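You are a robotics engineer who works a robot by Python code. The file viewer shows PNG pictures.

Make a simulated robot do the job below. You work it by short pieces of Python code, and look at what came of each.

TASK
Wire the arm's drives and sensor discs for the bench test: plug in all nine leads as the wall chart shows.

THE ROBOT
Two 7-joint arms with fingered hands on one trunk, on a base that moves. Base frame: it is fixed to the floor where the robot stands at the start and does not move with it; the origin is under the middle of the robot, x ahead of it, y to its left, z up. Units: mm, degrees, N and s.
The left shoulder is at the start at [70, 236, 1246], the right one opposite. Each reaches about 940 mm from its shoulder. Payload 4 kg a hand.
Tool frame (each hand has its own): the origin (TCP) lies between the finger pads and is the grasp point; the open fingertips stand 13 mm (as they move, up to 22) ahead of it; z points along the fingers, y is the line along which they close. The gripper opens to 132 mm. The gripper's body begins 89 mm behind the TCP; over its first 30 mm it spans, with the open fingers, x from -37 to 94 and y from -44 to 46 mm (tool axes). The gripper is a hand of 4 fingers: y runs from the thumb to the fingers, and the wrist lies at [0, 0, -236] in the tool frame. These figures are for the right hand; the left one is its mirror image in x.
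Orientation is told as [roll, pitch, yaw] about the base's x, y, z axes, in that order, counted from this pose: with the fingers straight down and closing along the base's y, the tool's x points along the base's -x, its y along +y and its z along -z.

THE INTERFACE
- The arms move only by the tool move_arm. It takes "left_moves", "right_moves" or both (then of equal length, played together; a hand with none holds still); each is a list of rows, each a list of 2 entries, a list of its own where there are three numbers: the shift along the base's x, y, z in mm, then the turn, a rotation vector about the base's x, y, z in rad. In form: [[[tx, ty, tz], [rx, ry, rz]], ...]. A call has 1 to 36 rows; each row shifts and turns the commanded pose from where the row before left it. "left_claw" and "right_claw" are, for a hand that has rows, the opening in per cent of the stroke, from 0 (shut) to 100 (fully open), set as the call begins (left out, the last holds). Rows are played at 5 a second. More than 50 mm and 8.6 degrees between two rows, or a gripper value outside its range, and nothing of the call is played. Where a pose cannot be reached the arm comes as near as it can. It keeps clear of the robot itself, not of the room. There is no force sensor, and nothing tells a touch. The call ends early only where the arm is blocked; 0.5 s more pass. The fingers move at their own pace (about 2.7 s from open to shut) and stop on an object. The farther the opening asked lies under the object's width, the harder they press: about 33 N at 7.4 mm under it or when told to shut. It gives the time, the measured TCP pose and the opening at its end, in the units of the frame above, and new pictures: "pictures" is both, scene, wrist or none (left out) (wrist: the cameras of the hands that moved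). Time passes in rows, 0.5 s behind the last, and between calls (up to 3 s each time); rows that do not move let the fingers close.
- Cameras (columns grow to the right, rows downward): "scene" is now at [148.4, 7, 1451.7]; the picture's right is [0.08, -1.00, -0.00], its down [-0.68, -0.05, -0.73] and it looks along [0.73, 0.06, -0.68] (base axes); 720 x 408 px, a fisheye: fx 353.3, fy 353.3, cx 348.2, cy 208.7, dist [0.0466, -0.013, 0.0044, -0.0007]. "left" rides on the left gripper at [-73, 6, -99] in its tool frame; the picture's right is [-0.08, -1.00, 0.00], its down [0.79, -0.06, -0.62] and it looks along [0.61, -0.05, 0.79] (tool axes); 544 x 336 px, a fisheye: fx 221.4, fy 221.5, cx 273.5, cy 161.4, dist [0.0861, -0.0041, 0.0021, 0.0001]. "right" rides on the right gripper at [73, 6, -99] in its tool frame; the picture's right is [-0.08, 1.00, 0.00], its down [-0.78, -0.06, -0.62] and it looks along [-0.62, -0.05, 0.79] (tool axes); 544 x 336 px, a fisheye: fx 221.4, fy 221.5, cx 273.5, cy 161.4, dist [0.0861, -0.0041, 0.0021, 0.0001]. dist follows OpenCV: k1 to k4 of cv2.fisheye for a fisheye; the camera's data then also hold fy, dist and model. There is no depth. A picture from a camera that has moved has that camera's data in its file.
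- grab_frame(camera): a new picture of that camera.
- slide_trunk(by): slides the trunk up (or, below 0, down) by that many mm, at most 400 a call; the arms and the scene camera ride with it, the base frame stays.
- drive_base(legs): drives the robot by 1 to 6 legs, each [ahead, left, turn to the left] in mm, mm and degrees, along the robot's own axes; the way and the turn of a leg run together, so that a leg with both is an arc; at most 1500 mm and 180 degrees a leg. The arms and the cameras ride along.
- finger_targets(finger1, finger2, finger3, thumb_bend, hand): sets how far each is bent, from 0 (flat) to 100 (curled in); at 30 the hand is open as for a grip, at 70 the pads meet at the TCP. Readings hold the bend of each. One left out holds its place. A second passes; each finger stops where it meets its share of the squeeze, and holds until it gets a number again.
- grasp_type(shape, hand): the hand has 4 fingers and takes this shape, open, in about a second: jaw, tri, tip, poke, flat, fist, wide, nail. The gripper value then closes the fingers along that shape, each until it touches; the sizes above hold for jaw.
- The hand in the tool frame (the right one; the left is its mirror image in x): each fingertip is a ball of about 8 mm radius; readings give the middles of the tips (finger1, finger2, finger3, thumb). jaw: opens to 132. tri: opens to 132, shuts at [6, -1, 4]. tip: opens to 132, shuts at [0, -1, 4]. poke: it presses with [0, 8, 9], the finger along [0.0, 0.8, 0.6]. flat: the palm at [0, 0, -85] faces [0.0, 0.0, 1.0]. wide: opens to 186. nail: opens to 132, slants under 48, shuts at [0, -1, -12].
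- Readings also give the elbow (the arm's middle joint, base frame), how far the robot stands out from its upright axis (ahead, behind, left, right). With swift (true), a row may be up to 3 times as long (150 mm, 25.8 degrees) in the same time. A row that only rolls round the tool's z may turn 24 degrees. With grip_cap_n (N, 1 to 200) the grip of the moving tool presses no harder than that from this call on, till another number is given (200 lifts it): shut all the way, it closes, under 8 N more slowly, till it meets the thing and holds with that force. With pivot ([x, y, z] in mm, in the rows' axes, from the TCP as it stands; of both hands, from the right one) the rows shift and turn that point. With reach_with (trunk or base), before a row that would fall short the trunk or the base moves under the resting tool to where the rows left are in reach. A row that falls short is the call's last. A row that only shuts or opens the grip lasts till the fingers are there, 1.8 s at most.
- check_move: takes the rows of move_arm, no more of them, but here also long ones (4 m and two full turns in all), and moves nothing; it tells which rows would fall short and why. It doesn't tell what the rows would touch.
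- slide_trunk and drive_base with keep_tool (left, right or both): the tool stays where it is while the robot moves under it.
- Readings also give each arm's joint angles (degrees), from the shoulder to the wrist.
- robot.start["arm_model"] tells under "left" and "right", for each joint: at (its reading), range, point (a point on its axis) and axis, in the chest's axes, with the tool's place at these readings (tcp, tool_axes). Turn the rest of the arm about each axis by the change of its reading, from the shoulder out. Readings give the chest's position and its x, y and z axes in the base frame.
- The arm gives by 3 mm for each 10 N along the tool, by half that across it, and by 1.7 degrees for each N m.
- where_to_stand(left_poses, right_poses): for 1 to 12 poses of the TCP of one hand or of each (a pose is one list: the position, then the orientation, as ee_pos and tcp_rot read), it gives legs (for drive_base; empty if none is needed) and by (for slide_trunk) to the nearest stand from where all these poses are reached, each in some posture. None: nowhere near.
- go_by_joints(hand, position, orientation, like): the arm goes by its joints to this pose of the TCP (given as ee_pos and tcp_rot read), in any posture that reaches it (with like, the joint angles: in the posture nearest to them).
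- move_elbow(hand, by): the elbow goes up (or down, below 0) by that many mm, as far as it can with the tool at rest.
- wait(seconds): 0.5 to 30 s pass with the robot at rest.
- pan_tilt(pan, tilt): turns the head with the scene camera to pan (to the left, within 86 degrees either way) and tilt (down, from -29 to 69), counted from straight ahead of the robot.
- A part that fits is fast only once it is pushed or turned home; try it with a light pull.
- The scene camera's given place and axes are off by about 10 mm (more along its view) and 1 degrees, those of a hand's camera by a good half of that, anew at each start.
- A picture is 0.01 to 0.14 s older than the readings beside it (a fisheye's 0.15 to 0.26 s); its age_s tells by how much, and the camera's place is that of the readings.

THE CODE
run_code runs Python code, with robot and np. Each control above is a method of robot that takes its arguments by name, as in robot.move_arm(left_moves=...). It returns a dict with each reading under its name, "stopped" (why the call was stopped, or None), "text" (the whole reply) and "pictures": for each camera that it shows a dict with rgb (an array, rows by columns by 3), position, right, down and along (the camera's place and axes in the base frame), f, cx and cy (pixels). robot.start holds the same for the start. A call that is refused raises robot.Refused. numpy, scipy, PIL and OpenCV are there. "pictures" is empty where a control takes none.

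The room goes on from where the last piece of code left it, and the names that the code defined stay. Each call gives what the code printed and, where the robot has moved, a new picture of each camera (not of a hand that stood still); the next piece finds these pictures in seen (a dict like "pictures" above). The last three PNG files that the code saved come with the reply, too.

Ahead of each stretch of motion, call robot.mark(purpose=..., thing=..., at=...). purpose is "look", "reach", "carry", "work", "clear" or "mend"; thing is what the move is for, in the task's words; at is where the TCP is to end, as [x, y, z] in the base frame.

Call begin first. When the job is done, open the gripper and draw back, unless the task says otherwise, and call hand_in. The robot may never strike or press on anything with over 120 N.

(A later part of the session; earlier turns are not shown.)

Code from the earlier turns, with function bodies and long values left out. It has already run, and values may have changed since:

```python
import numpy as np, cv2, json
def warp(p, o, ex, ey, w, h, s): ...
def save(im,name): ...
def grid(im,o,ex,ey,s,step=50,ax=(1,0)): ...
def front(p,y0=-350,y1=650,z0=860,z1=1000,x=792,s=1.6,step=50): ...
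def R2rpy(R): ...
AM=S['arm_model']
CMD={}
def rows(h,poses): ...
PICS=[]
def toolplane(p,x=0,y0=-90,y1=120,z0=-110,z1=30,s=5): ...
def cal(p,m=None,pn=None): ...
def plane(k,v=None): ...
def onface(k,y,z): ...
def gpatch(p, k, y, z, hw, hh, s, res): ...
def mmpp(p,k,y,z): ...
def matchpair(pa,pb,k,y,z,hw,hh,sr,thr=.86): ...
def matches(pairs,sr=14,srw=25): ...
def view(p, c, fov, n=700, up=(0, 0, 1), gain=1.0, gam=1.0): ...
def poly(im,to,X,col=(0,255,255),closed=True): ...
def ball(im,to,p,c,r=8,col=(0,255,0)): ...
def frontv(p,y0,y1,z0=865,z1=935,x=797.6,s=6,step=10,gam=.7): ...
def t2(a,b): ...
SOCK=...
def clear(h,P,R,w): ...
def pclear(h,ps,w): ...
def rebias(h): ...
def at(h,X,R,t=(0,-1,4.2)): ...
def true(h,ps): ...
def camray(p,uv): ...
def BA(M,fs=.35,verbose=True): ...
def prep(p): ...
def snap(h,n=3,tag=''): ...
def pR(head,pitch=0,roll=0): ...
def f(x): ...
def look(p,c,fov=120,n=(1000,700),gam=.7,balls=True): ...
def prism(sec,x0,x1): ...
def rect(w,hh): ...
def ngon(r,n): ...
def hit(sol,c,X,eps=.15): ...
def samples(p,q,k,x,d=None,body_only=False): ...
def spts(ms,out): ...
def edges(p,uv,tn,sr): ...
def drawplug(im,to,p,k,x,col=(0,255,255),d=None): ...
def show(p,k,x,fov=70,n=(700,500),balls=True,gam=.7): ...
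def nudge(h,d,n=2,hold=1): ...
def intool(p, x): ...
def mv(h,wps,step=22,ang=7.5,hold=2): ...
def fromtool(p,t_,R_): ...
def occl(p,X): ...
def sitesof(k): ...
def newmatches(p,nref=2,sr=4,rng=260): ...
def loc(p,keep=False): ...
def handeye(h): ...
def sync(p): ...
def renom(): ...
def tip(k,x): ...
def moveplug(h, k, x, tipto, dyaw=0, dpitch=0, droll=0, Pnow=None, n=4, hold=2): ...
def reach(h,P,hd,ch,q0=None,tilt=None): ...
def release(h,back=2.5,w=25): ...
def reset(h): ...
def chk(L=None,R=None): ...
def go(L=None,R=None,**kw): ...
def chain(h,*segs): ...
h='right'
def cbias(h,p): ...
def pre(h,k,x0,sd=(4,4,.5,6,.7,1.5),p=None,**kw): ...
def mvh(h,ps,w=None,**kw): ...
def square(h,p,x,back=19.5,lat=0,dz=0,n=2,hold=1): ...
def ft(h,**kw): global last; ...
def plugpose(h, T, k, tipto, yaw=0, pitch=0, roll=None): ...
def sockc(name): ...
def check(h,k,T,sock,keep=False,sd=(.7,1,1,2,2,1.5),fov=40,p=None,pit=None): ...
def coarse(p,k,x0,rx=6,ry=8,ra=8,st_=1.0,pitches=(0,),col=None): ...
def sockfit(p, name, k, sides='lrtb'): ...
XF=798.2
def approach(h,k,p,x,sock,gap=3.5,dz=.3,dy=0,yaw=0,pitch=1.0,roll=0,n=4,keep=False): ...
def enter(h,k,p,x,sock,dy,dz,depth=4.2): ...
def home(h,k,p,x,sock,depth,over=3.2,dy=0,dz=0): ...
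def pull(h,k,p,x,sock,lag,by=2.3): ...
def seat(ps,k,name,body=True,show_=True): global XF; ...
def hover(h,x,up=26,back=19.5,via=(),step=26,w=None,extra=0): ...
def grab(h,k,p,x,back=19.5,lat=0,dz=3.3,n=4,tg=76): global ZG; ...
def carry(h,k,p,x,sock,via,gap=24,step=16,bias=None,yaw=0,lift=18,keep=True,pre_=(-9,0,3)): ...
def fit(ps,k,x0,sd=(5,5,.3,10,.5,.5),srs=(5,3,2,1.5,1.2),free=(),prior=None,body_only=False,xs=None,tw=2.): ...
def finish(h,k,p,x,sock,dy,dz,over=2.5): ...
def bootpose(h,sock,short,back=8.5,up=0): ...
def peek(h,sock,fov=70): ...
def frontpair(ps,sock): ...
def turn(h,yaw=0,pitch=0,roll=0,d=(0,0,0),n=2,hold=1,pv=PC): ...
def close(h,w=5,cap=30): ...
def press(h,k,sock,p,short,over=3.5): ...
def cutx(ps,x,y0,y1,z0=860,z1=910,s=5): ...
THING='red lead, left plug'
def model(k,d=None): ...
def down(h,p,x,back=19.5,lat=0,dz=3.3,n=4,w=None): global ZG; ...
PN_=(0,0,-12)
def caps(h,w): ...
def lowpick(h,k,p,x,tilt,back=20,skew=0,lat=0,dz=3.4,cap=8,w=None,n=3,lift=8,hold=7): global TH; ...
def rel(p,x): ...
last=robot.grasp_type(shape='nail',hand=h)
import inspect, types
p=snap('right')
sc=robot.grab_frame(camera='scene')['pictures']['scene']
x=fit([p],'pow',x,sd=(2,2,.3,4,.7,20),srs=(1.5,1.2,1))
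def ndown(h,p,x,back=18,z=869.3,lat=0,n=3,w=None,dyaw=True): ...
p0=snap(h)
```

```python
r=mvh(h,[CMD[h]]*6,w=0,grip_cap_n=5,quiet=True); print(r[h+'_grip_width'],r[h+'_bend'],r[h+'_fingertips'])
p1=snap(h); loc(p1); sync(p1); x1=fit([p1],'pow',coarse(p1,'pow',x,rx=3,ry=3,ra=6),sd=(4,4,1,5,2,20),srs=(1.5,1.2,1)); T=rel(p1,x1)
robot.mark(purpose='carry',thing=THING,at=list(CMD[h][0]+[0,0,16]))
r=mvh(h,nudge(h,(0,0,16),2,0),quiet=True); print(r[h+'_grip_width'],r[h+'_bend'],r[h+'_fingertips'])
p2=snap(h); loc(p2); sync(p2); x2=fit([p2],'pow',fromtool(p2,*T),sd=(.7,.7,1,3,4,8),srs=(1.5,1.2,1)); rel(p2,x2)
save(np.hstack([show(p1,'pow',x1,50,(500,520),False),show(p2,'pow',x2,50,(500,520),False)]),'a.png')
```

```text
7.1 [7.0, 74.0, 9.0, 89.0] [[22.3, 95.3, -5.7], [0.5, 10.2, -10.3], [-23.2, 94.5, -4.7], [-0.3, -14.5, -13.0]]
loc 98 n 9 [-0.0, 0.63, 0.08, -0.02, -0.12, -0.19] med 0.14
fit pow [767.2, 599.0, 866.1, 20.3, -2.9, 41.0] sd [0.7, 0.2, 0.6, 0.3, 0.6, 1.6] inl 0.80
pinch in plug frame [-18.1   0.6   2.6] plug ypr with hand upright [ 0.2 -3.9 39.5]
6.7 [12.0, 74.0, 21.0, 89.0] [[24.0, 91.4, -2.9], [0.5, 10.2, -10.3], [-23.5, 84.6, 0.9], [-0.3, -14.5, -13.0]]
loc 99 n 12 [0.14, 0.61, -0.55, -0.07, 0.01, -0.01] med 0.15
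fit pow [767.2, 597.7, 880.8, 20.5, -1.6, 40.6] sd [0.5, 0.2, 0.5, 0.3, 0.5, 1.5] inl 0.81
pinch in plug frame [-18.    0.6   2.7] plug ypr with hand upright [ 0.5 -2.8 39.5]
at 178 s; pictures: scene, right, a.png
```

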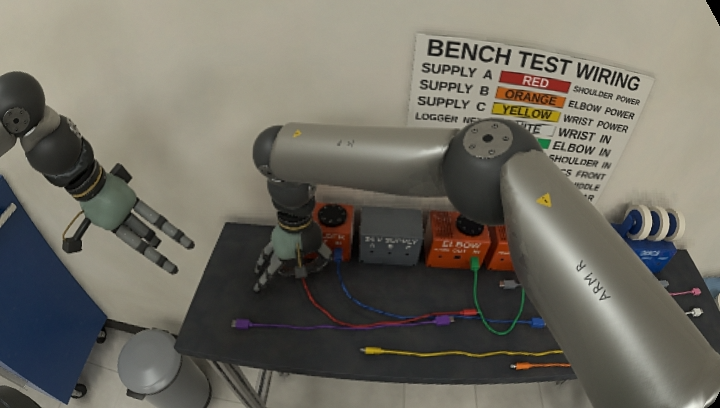

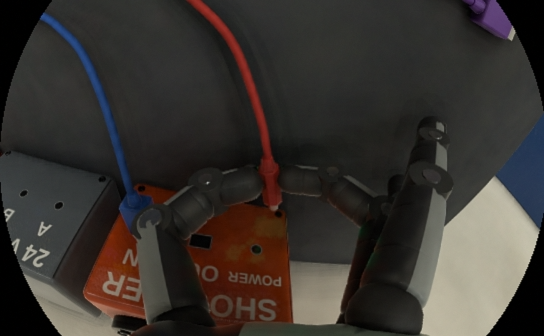

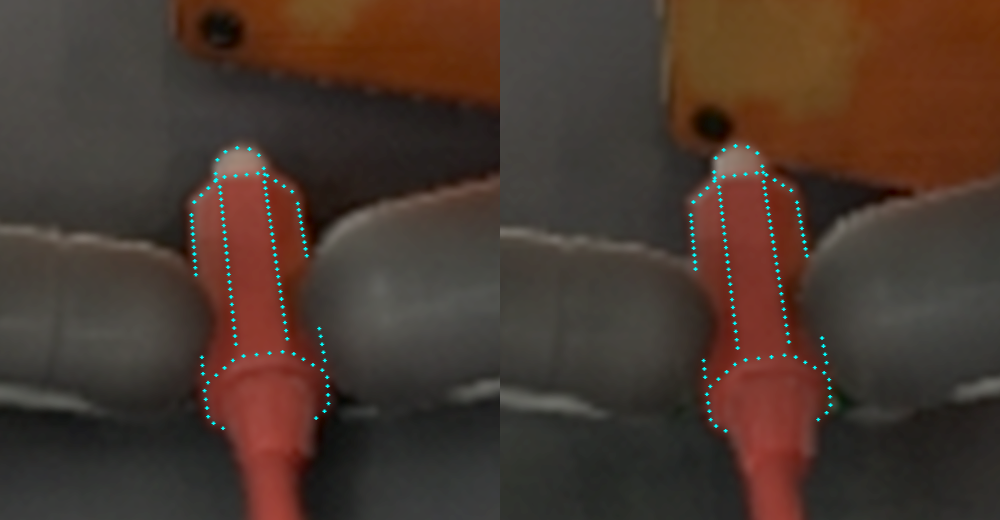

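```python
T=intool(p2,x2)
r=mvh(h,[CMD[h]]*2,w=0,grip_cap_n=20,quiet=True); print(r[h+'_grip_width'],r[h+'_bend'],r[h+'_fingertips'])
p3=snap(h); loc(p3); sync(p3); x3=fit([p3],'pow',fromtool(p3,*T),sd=(.7,.7,1,3,4,8),srs=(1.5,1.2,1)); rel(p3,x3)
save(np.hstack([show(p2,'pow',x2,50,(500,520),False),show(p3,'pow',x3,50,(500,520),False)]),'a.png')
```

```text
3.6 [20.0, 74.0, 25.0, 90.0] [[23.4, 84.4, 1.2], [0.2, 9.6, -11.6], [-23.5, 78.1, 3.7], [0.6, -13.0, -13.6]]
loc 100 n 12 [0.64, 0.27, -0.81, -0.05, -0.01, -0.03] med 0.11
fit pow [766.6, 598.1, 880.4, 20.0, -2.0, 38.2] sd [0.5, 0.2, 0.4, 0.3, 0.4, 1.5] inl 0.79
pinch in plug frame [-17.8   0.4   2.9] plug ypr with hand upright [-0.  -3.1 37.1]
at 179 s; pictures: scene, right, a.png
```

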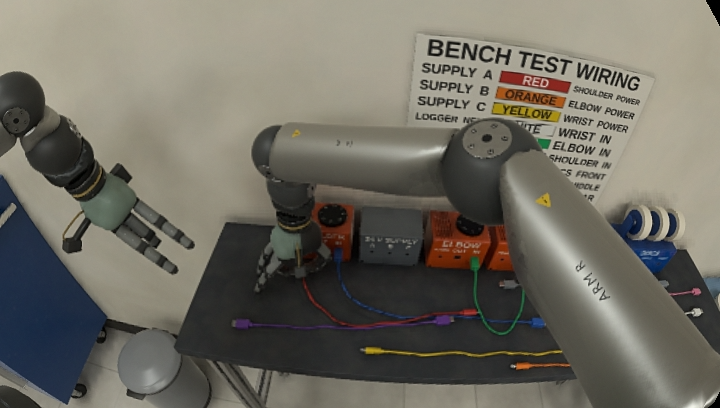

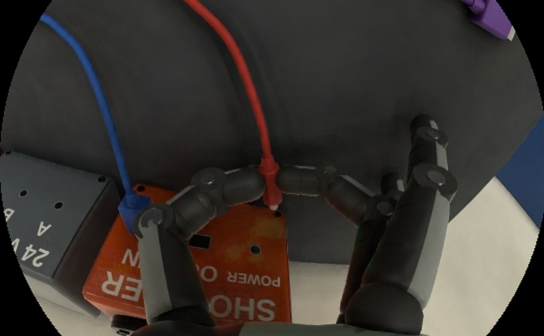

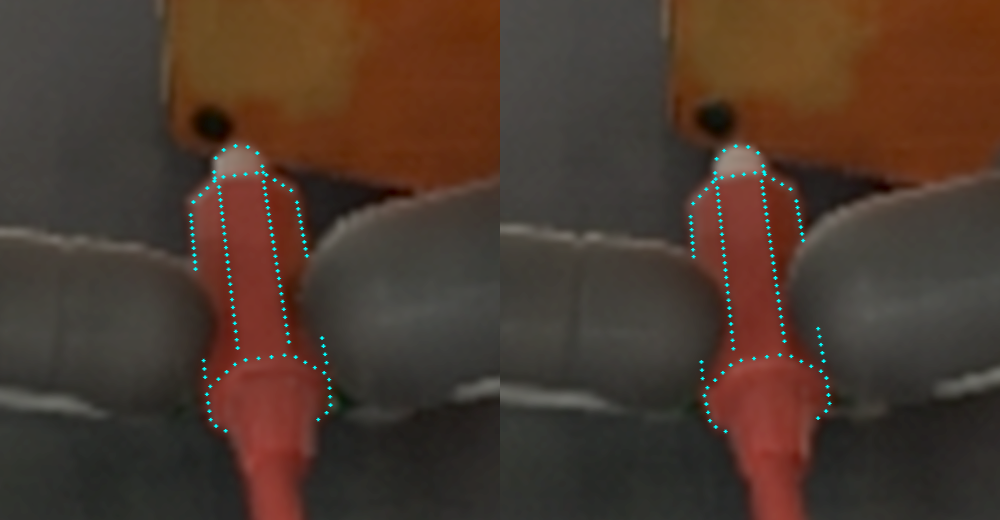

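```python
T=intool(p3,x3)
ft(h,finger1=0,finger3=0); print(last[h+'_grip_width'])
p4=snap(h); loc(p4); sync(p4); x4=fit([p4],'pow',fromtool(p4,*T),sd=(.7,.7,1,3,4,8),srs=(1.5,1.2,1)); T=rel(p4,x4); cbias(h,p4)
save(np.hstack([show(p3,'pow',x3,50,(500,520),False),show(p4,'pow',x4,50,(500,520),False)]),'a.png')
end=plugpose(h,T,'pow',sockc('SH_P')+[-8,0,0],roll=x4[5]); print(end[0],R2rpy(end[1]))
pclear(h,true(h,[end,(end[0]+[17,0,0],end[1])]),6); print(chk(R=[end,(end[0]+[20,0,0],end[1])]) if False else '')
print(robot.check_move(right_moves=rows(h,[end,(end[0]+[22,0,0],end[1])]))['text'])
```

```text
[[23.1, 102.9, -13.0], [0.2, 9.6, -11.6], [-22.5, 95.8, -6.9], [0.6, -13.0, -13.6]] [1.0, 74.0, 6.0, 90.0]
103.2
loc 101 n 13 [0.79, 0.25, -0.81, -0.06, -0.01, -0.01] med 0.13
fit pow [766.3, 598.3, 880.5, 20.1, -2.2, 37.3] sd [0.5, 0.2, 0.5, 0.3, 0.5, 1.5] inl 0.78
pinch in plug frame [-17.5   0.3   2.8] plug ypr with hand upright [ 0.  -3.3 36.3]
bias [ 1.3 -5.5 -0.4]
[762.7 600.4 891.2] [ 1.1 -3.3 -0.1]
clear (box,table) {'thumb': (8.2, 32.8), 'finger': (9.8, 33.9), 'rear': (40.5, 34.8), 'front': (14.8, 37.5), 'cam': (92.5, 113.3), 'palm': (17.9, 114.5)}

every row is in reach
right fingertips at the last pose, as now bent (base frame): [[762.0, 698.0, 906.0], [785.0, 604.0, 903.0], [808.0, 691.0, 902.0], [785.0, 582.0, 905.0]]
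at 180 s; pictures: scene, right, a.png
```

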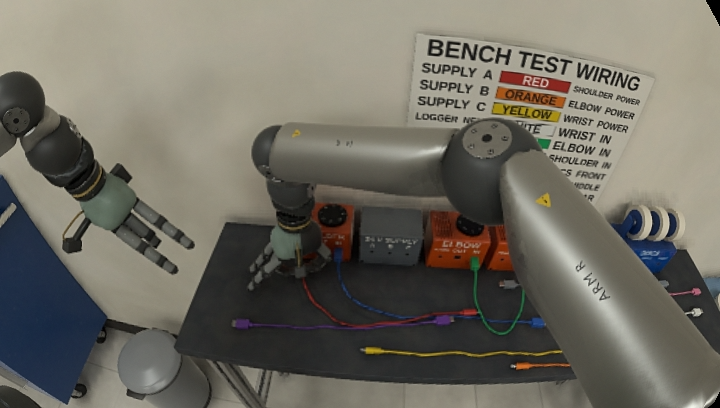

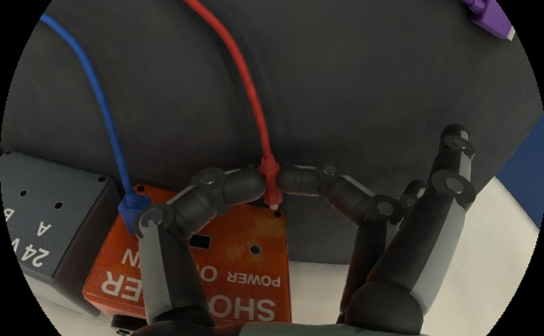

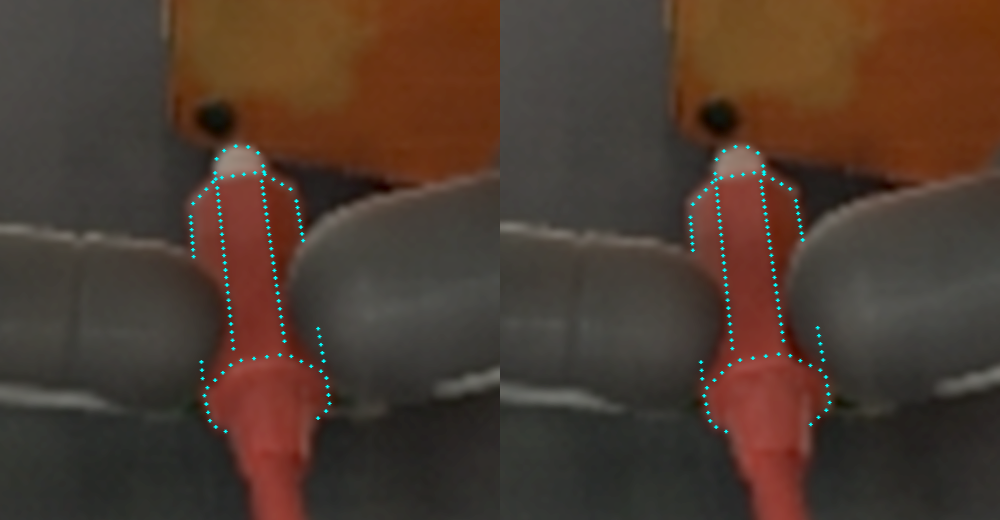

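```python
k='pow'; sock='SH_P'
end=plugpose(h,T,k,sockc(sock)+[-6,0,0],roll=x4[5],pitch=0.5)
ps=chain(h,([(end[0]+[-7,0,0],end[1])],8),([end],4)); ps+=[ps[-1]]*1
robot.mark(purpose='carry',thing=THING+' to SHOULDER POWER',at=list(end[0]))
mvh(h,ps)
p,x=check(h,k,T,sock,sd=(.7,1,1,2,3,4)); 
save(front(cal(p),SOCK[sock]-20,SOCK[sock]+20,885,915,XF,14,5),'b.png')
```

```text
t 181.1 stopped None base [201.8, 453.8, 0.2] chest [204.5, 456.1, 1245.5]
right [764.7, 595.8, 892.9] [1.3, -3.6, -0.3] w 103.2 q [96.1, -17.3, -111.5, 54.5, -71.4, 14.9, 74.2]
 err right [-0.1 -4.6  2. ] [ 0.2  0.2 -0.2] None
loc 102 n 30 [0.09, -1.39, -0.12, -0.05, -0.11, -0.03] med 0.11
fit pow [781.5, 594.9, 901.3, -0.2, 0.1, 38.9] sd [0.5, 0.1, 0.4, 0.3, 0.6, 1.8] inl 0.61
pinch in plug frame [-17.5   0.2   2.7] plug ypr with hand upright [ 0.1 -3.4 37.7]
hand [764.7 595.4 892. ] tip off socket [-7.4  0.5  1.4] yaw,pitch,roll [-0.2  0.1 38.9]  | unrefitted [-7.3  0.4  1.3]
at 181 s; pictures: scene, right, a.png, b.png
```

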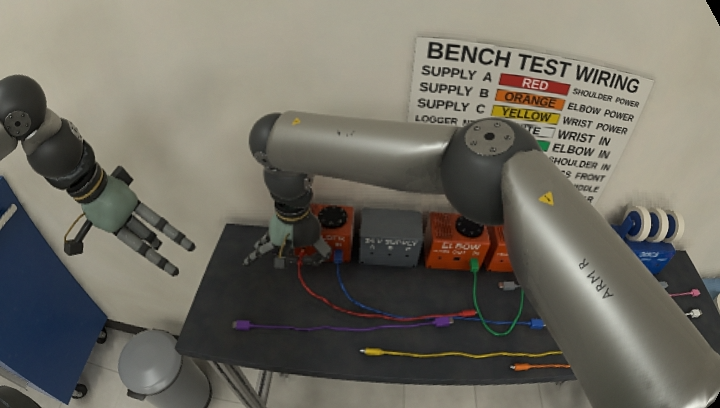

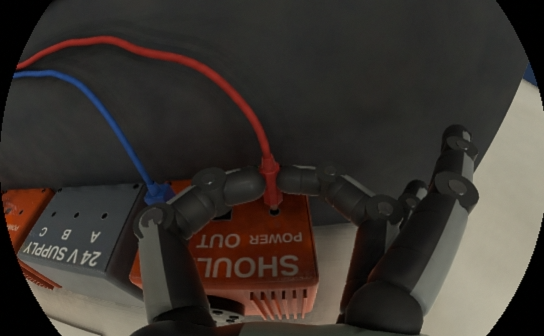

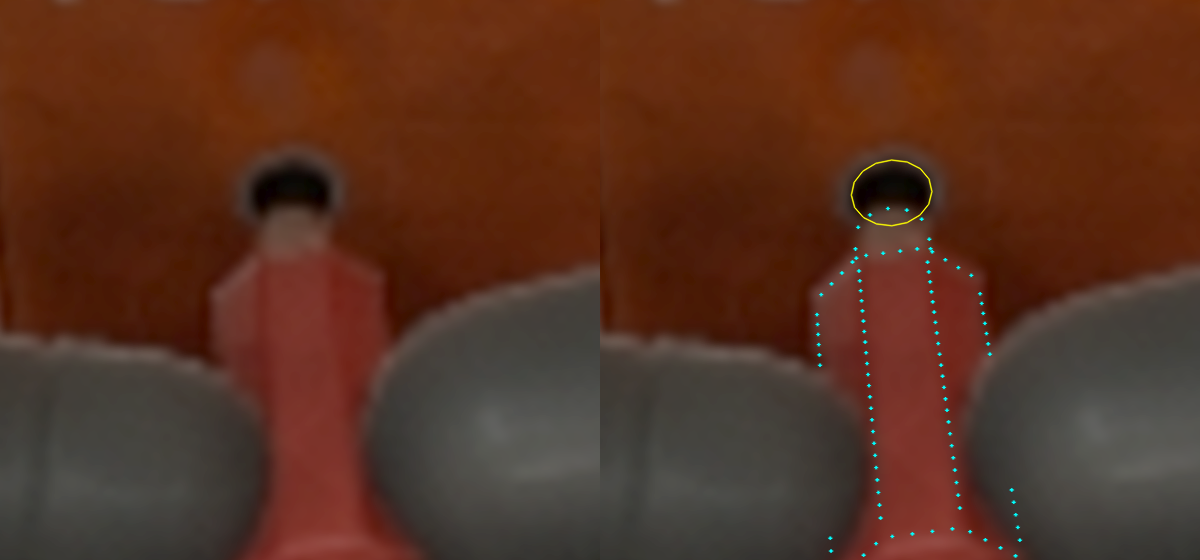

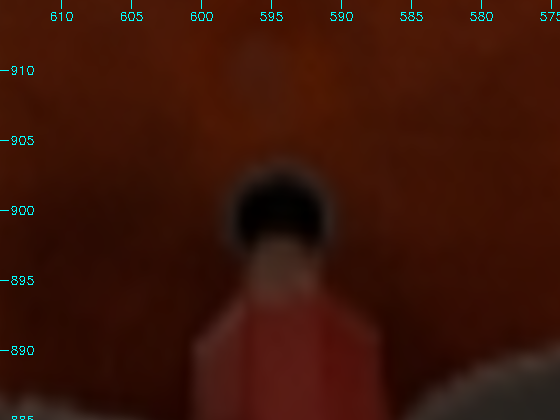

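```python
robot.mark(purpose='work',thing='plug red lead into SHOULDER POWER',at=list(CMD[h][0]+[16,0,-1]))
T=intool(p,x); mvh(h,nudge(h,(5,-.5,-1.3),2,1),quiet=True)
p,x=check(h,k,T,sock,sd=(.7,1,1,2,3,4))
```

```text
loc 103 n 30 [-0.09, 1.49, -0.98, -0.14, -0.03, -0.0] med 0.07
fit pow [787.0, 594.6, 899.8, 0.9, 0.1, 39.0] sd [0.5, 0.1, 0.4, 0.3, 0.6, 1.7] inl 0.73
pinch in plug frame [-17.4   0.1   2.7] plug ypr with hand upright [ 1.1 -3.6 37.9]
hand [770.3 594.7 890.4] tip off socket [-1.9  0.4 -0.1] yaw,pitch,roll [ 0.9  0.1 39. ]  | unrefitted [-1.8 -0.2 -0. ]
at 182 s; pictures: scene, right, a.png
```

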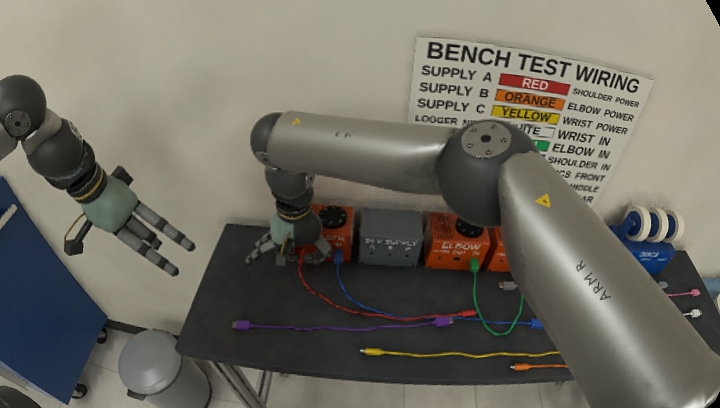

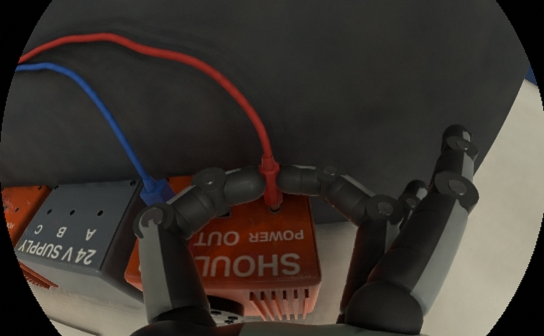

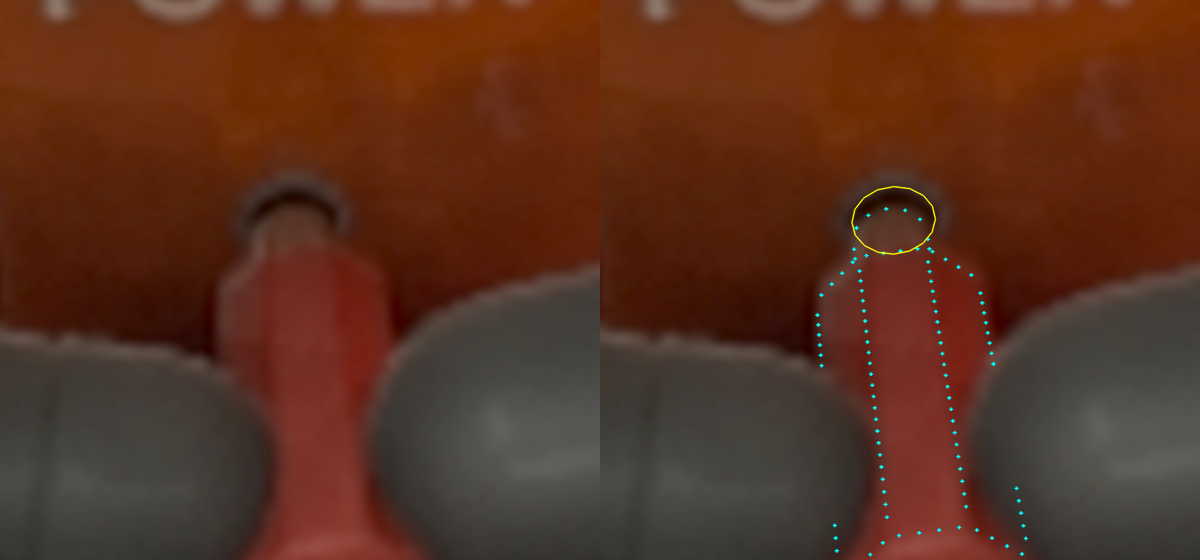

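```python
T=intool(p,x); x00=p['P'][0]; c00=CMD[h][0][0]
mvh(h,nudge(h,(6.5,0,0),3,1),quiet=True)
p,x=check(h,k,T,sock,sd=(2,1,1,2,3,4)); print('adv',p['P'][0]-x00)
```

```text
loc 104 n 27 [-1.17, -0.46, -0.6, -0.07, -0.07, 0.09] med 0.11
fit pow [790.6, 594.7, 900.7, 0.4, 1.4, 40.0] sd [0.8, 0.2, 0.6, 0.4, 0.9, 1.6] inl 0.84
pinch in plug frame [-17.2   0.1   2.7] plug ypr with hand upright [ 0.6 -2.2 38.9]
hand [774.1 595.  891. ] tip off socket [1.7 0.4 1. ] yaw,pitch,roll [ 0.4  1.4 40. ]  | unrefitted [1.9 0.7 0.4]
adv 3.748749365504864
at 183 s; pictures: scene, right, a.png
```

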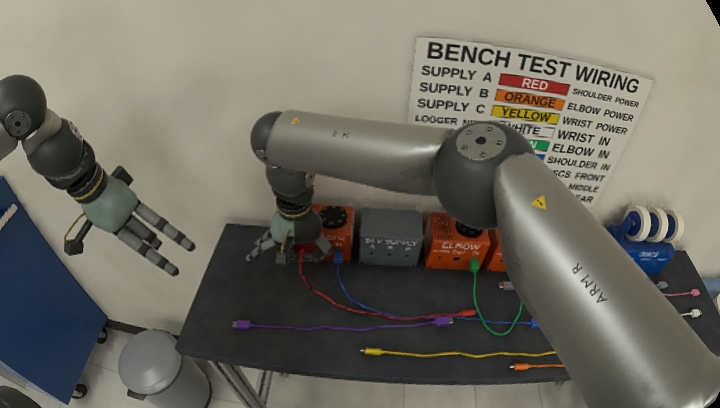

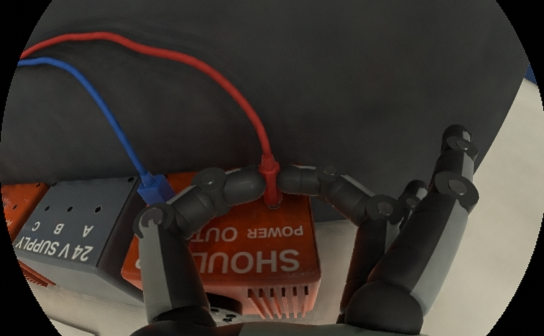

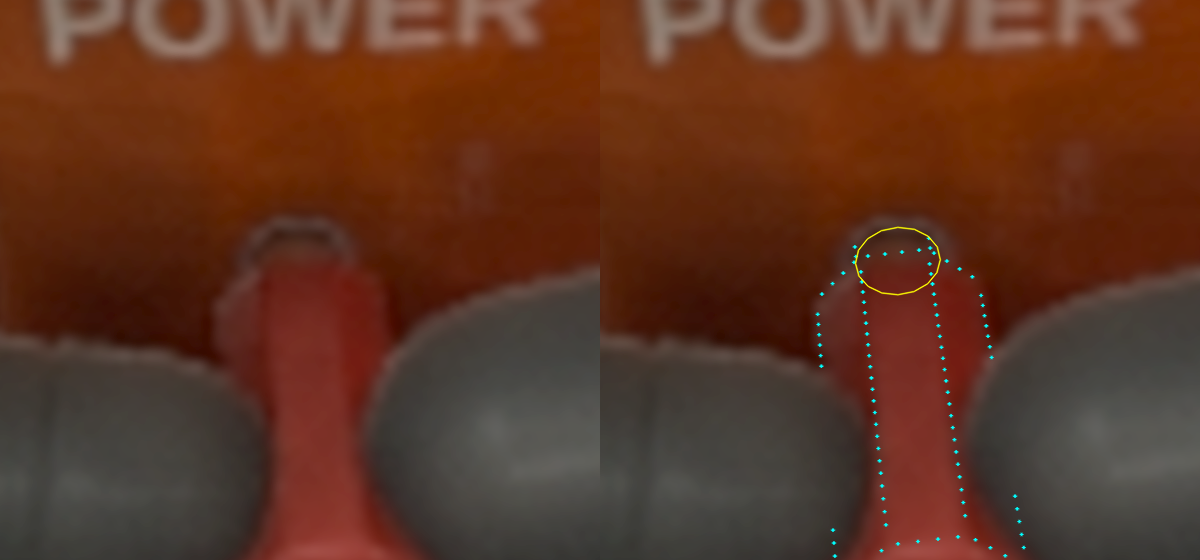

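```python
def rawzoom(p,c=(270,185),hw=(26,40),s=11,gam=.6):
    u,v=np.meshgrid(c[0]+(np.arange(2*hw[0]*s)-hw[0]*s)/s,c[1]+(np.arange(2*hw[1]*s)-hw[1]*s)/s)
    im=cv2.remap(p['rgb'],u[::-1,::-1].astype(np.float32),v[::-1,::-1].astype(np.float32),cv2.INTER_LANCZOS4)
    return np.clip(255*(im/255.)**gam,0,255).astype(np.uint8)
pn=snap(h,n=8); loc(pn); sync(pn)
save(np.hstack([rawzoom(q,hw=(20,40)) for q in (PICS[102],PICS[103],pn)]),'a.png')
for q in (PICS[102],PICS[103],PICS[104],pn): print(q['P0'],q['P'],R2rpy(q['R']),q['tips'][[1,3]].tolist())
print(CMD[h][0])
```

```text
loc 105 n 27 [-1.17, -0.46, -0.6, -0.07, -0.07, 0.09] med 0.11
[764.7 595.8 892.9] [764.7 595.4 892. ] [ 1.2 -3.5 -0.3] [[0.2, 9.6, -11.6], [0.6, -13.0, -13.6]]
[769.9 596.  890.4] [770.3 594.7 890.4] [ 1.2 -3.7 -0.2] [[0.2, 9.6, -11.6], [0.6, -13.0, -13.6]]
[772.3 594.4 890.8] [774.1 595.  891. ] [ 1.2 -3.6 -0.3] [[0.2, 9.6, -11.6], [0.6, -13.0, -13.6]]
[772.3 594.4 890.8] [774.1 595.  891. ] [ 1.2 -3.6 -0.3] [[0.2, 9.6, -11.6], [0.6, -13.0, -13.6]]
[776.3 599.9 889.6]
at 183 s; pictures: a.png
```

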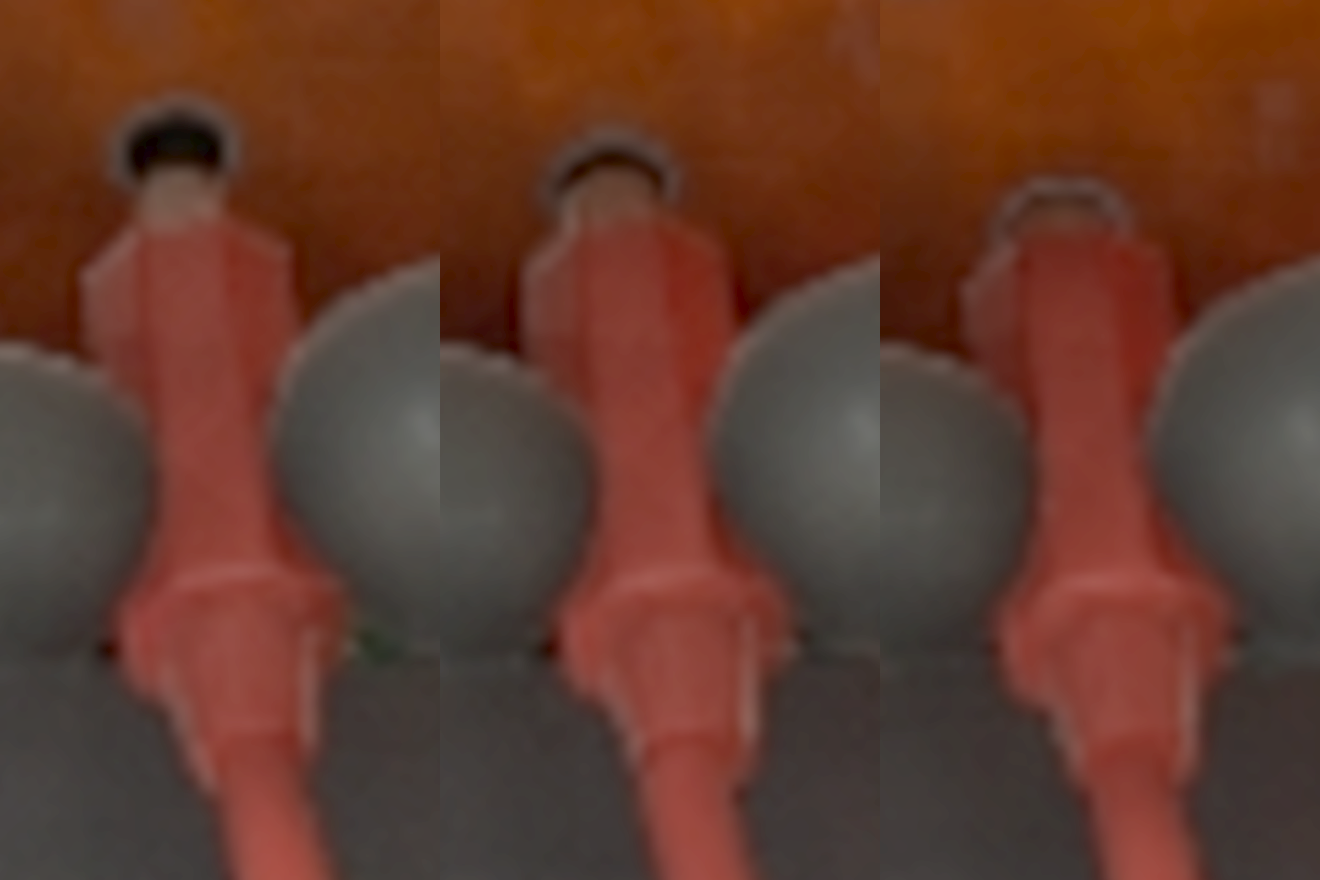

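```python
P_,R_=CMD[h]
ps=[(P_+[0,-.2,-.9],R_),(P_+[2.5,-.2,-1],R_),(P_+[5,-.2,-1],R_),(P_+[6.5,-.2,-1],R_)]; ps+=[ps[-1]]
r=mvh(h,ps,grip_cap_n=30,quiet=True); print(r[h+'_bend'],r[h+'_fingertips'],r[h+'_joint angles'])
p=snap(h); loc(p); sync(p); print(p['P0'],p['P'],R2rpy(p['R']),CMD[h][0])
save(np.hstack([rawzoom(q,hw=(20,40)) for q in (PICS[103],pn,p)]),'a.png')
```

```text
[1.0, 74.0, 1.0, 90.0] [[23.1, 102.9, -13.0], [0.2, 9.6, -11.6], [-23.2, 102.1, -11.2], [0.6, -13.0, -13.6]] [95.4, -19.8, -113.8, 47.9, -71.1, 17.8, 70.5]
loc 106 n 31 [1.07, 0.1, -1.54, -0.14, -0.09, -0.02] med 0.13
[778.7 596.5 889.1] [777.6 595.6 890.3] [ 1.2 -3.6 -0.1] [782.8 599.7 888.6]
at 184 s; pictures: scene, right, a.png
```

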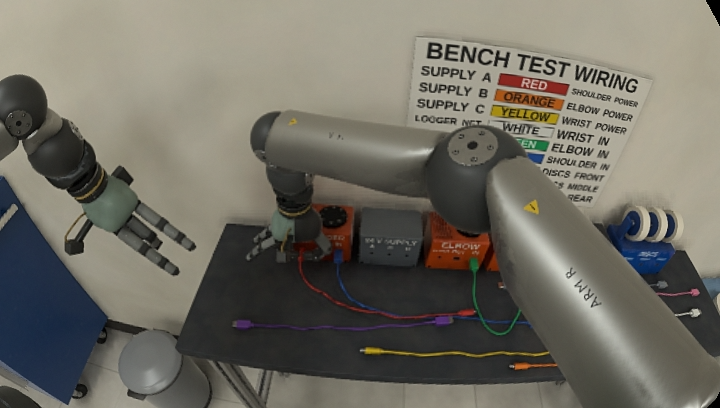

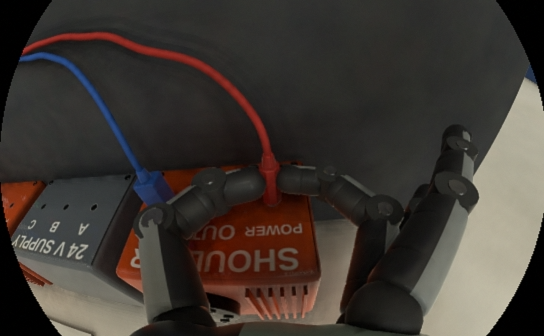

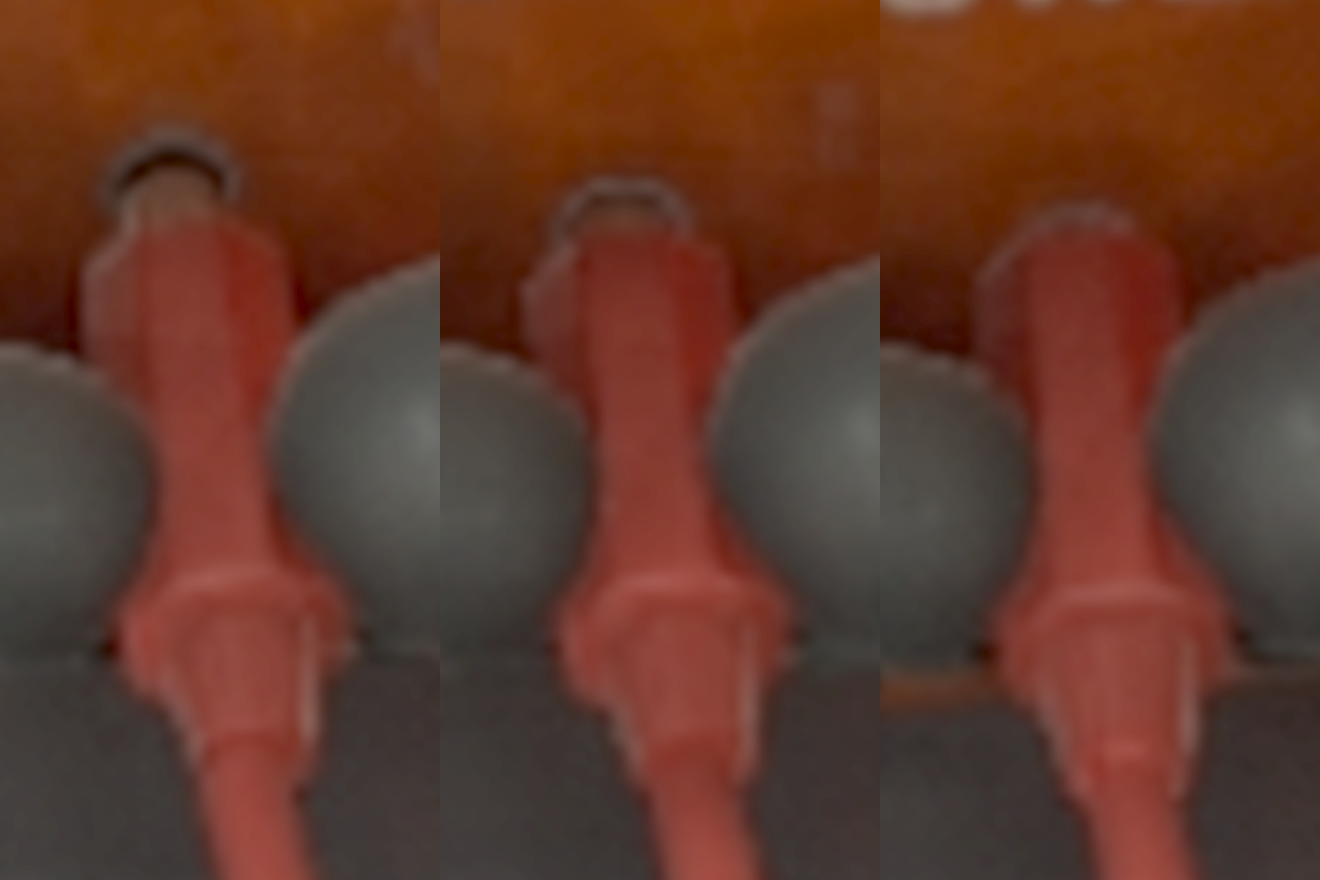

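```python
print(AM['right']['range'])
for d in (3,6,10,15,25): print(d,robot.check_move(right_moves=[[[d,0,0],[0,0,0]]])['text'][:300])
print(last['chest position'],last['right_joint angles'],last['right_elbow'])
for q in PICS[101:107]: print(q['q'])
```

```text
[[-66.0, 170.0], [-23.0, 147.0], [-147.0, 147.0], [2.0, 144.0], [-84.0, 84.0], [-115.0, 115.0], [-172.0, 172.0]]
3 every row is in reach
right fingertips at the last pose, as now bent (base frame): [[763.0, 698.0, 903.0], [786.0, 604.0, 901.0], [809.0, 697.0, 904.0], [786.0, 582.0, 902.0]]
6 every row is in reach
right fingertips at the last pose, as now bent (base frame): [[766.0, 698.0, 903.0], [789.0, 604.0, 901.0], [812.0, 697.0, 904.0], [789.0, 582.0, 902.0]]
10 every row is in reach
right fingertips at the last pose, as now bent (base frame): [[770.0, 698.0, 903.0], [793.0, 604.0, 901.0], [816.0, 697.0, 904.0], [793.0, 582.0, 902.0]]
15 every row is in reach
right fingertips at the last pose, as now bent (base frame): [[775.0, 698.0, 903.0], [798.0, 604.0, 901.0], [821.0, 697.0, 904.0], [798.0, 582.0, 902.0]]
25 right hand would fall short: row 1 (row 1: joint 2 at its end (1 is at the shoulder); short by 8.0 mm and 0.0 degrees; no clear posture reaches the last pose from here; it does with the base 100.0 mm ahead and 0.0 to the left; it does with the tool turned by [15.0, 0.0, 1.0] degrees about the base a
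[201.8, 456.7, 1244.4] [95.4, -19.8, -113.8, 47.9, -71.1, 17.8, 70.5] [587.3, 362.6, 1264.6]
[96.4, -17.3, -115.3, 56.6, -68.2, 19.5, 56.7]
[96.1, -17.3, -111.5, 54.5, -71.4, 14.9, 74.2]
[95.8, -18.0, -112.3, 52.4, -71.2, 15.7, 73.0]
[95.7, -18.7, -112.9, 50.6, -71.2, 16.7, 71.9]
[95.7, -18.7, -112.9, 50.6, -71.2, 16.7, 71.9]
[95.4, -19.8, -113.8, 47.9, -71.1, 17.8, 70.5]
at 184 s; pictures: scene
```

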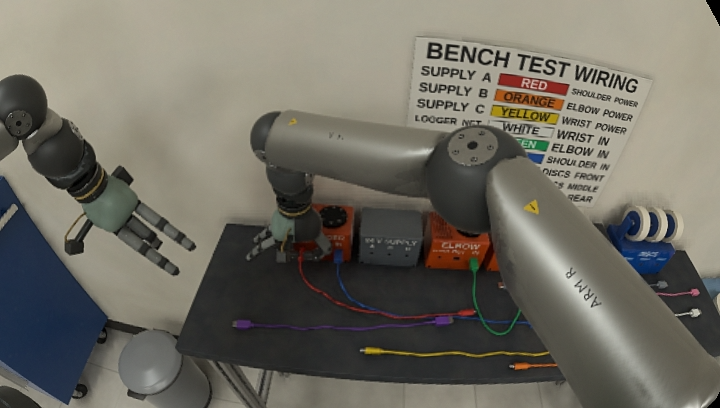

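```python
pa=p
r=mvh(h,nudge(h,(5,-.3,0),3,1),quiet=True); print(r[h+'_bend'],r[h+'_fingertips'],r[h+'_joint angles'],r['chest position'])
p=snap(h); loc(p); sync(p); print(p['P0'],p['P'],R2rpy(p['R']),CMD[h][0])
save(np.hstack([rawzoom(q,hw=(20,40)) for q in (pn,pa,p)]),'a.png')
```

```text
[1.0, 74.0, 1.0, 90.0] [[23.1, 102.9, -13.0], [0.2, 9.6, -11.6], [-23.6, 102.1, -12.1], [0.6, -13.0, -13.6]] [95.1, -20.5, -114.6, 45.9, -71.1, 18.9, 69.3] [200.5, 456.1, 1244.6]
loc 107 n 28 [0.43, -0.23, -0.56, -0.07, -0.0, 0.02] med 0.14
[780.7 596.2 889.2] [780.4 595.6 890. ] [ 1.2 -3.5  0. ] [787.8 599.4 888.6]
at 185 s; pictures: scene, a.png
```

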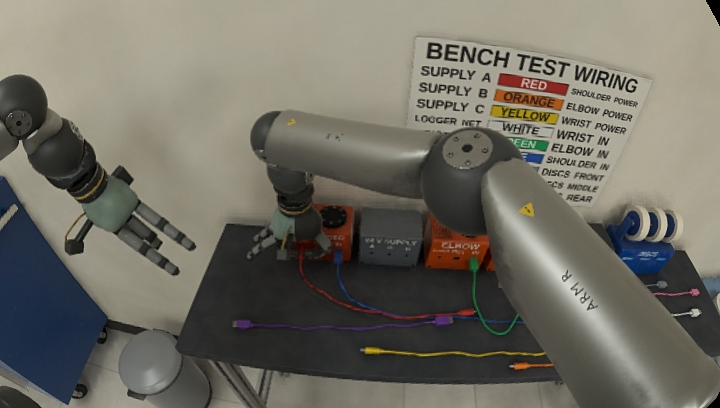

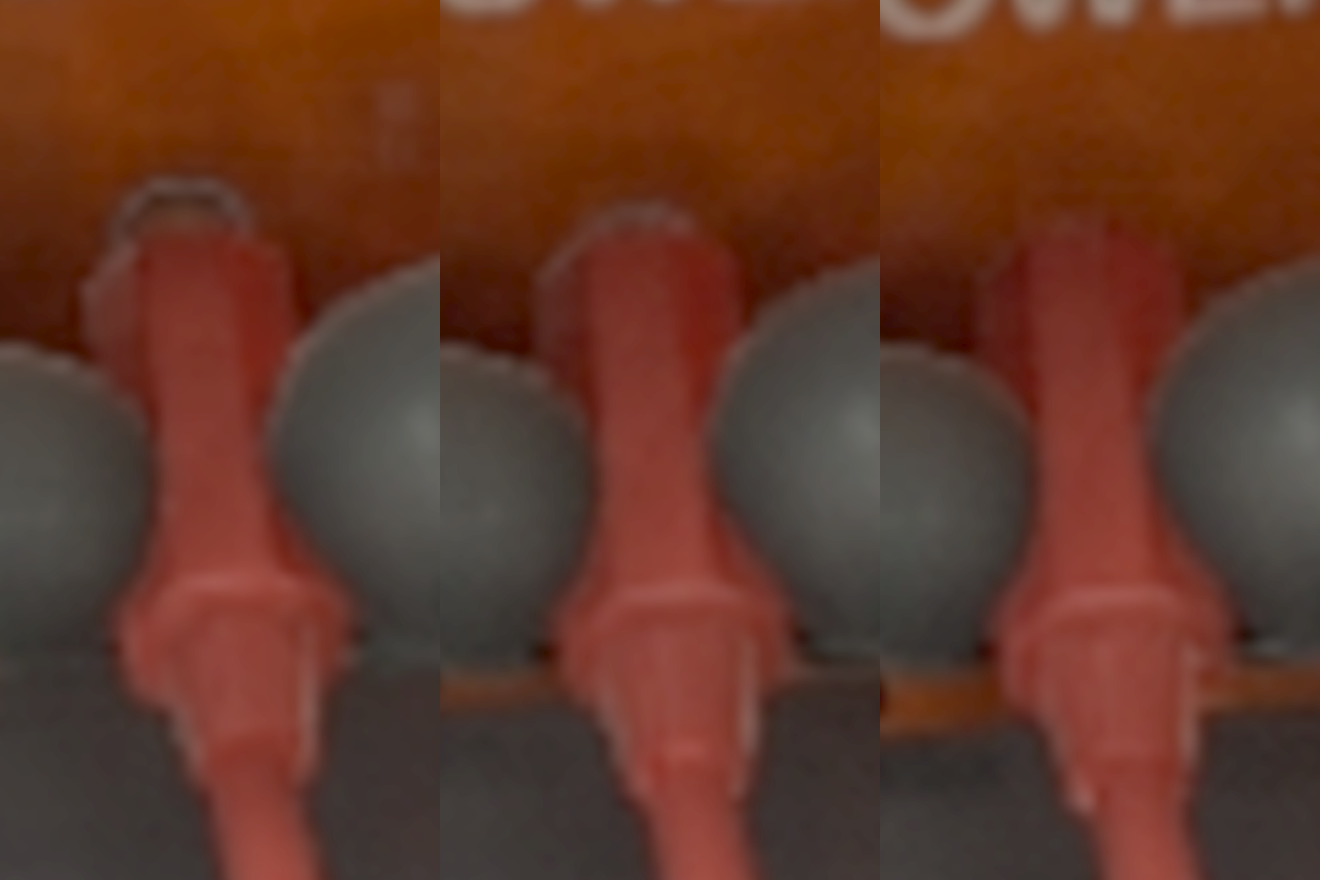

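```python
pb=p
r=mvh(h,nudge(h,(4,0,0),2,1),quiet=True); print(r[h+'_bend'],r[h+'_joint angles'],r['chest position'])
p=snap(h); loc(p); sync(p); print(p['P0'],p['P'],R2rpy(p['R']),CMD[h][0])
save(np.hstack([rawzoom(q,hw=(20,40)) for q in (pa,pb,p)]),'a.png')
```

```text
[1.0, 74.0, 1.0, 90.0] [95.0, -21.2, -115.2, 44.2, -71.1, 19.7, 68.5] [200.6, 456.5, 1244.9]
loc 108 n 29 [0.68, 0.25, -1.18, -0.11, -0.06, -0.04] med 0.14
[782.9 596.6 890.3] [783.8 595.4 890.7] [ 1.2 -3.5 -0. ] [791.8 599.4 888.6]
at 186 s; pictures: scene, right, a.png
```

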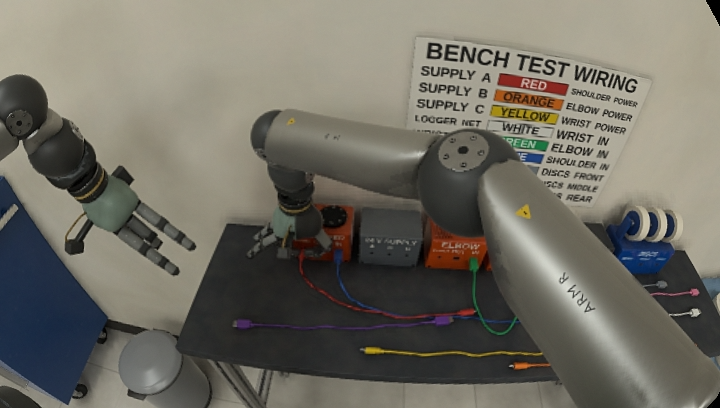

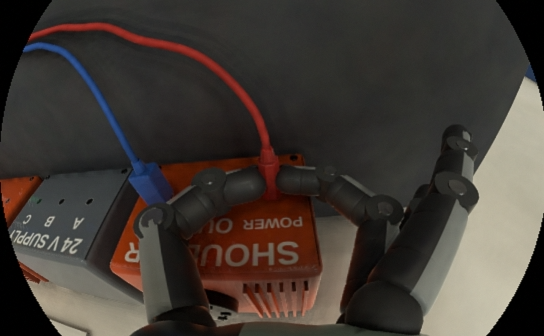

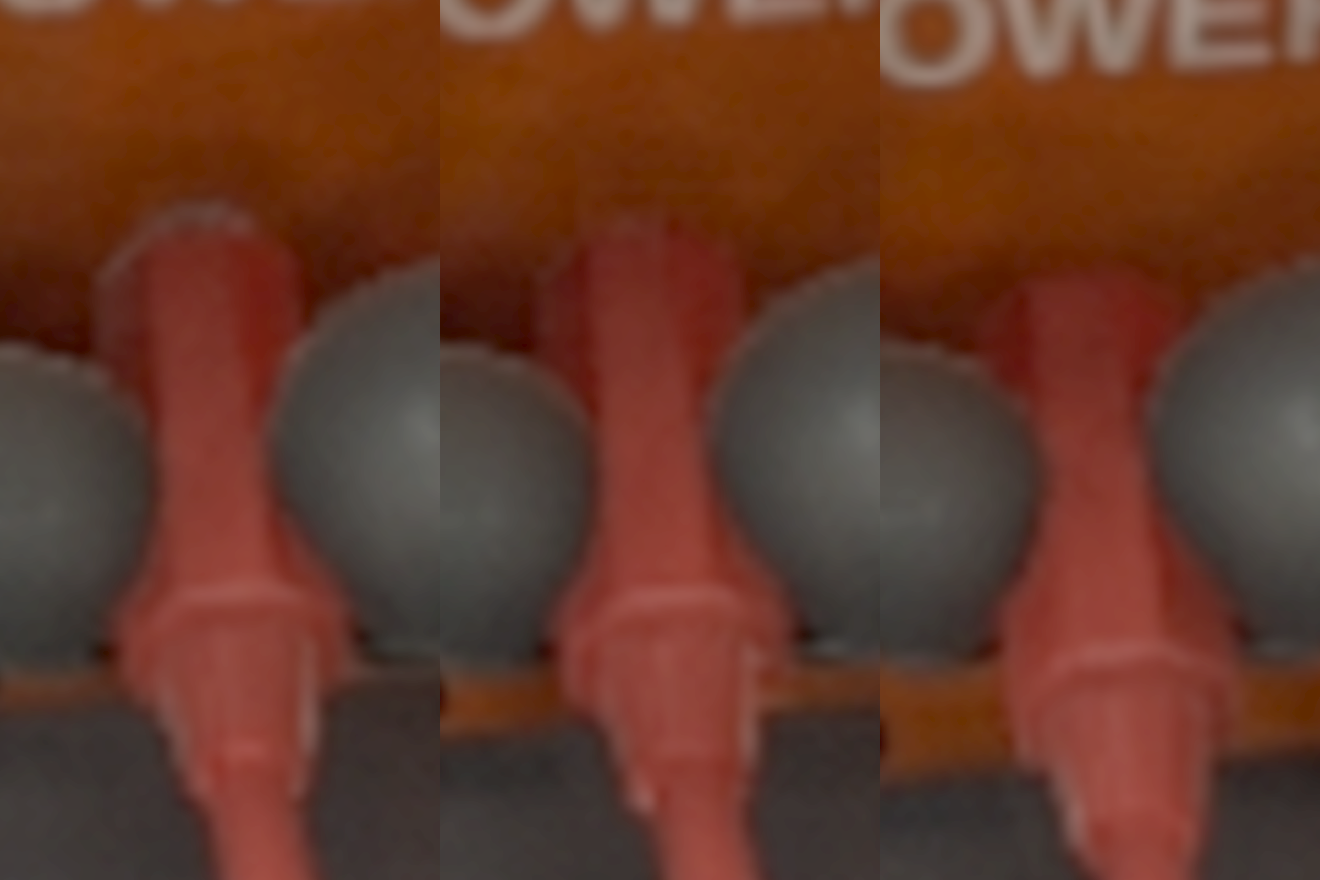

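```python
def fz(p,sock,hw=14,z0=890,z1=916,s=14,gam=.55):
    Sc=sockc(sock); o=(Sc[0],Sc[1]+hw,z1); im=warp(cal(p),o,(0,-1,0),(0,0,-1),2*hw,z1-z0,s); im=np.clip(255*(im/255.)**gam,0,255).astype(np.uint8)
    return grid(im,o,(0,-1,0),(0,0,-1),s,2)
save(np.hstack([fz(q,sock) for q in (pa,pb,p)]),'a.png')
print(cal(p)['position'],sockc(sock))
im=seat([pb,p],k,sock); save(im,'b.png')
```

```text
[694.9 602.2 986.4] [797.5 594.4 899.9]
fit pow [797.0, 594.9, 899.9, -0.9, -0.9, -2.6] sd [0.8, 0.2, 0.4, 0.5, 1.7, 1.2] inl 0.70
SH_P front of body off socket [-0.5  0.5 -0. ]
at 186 s; pictures: a.png, b.png
```

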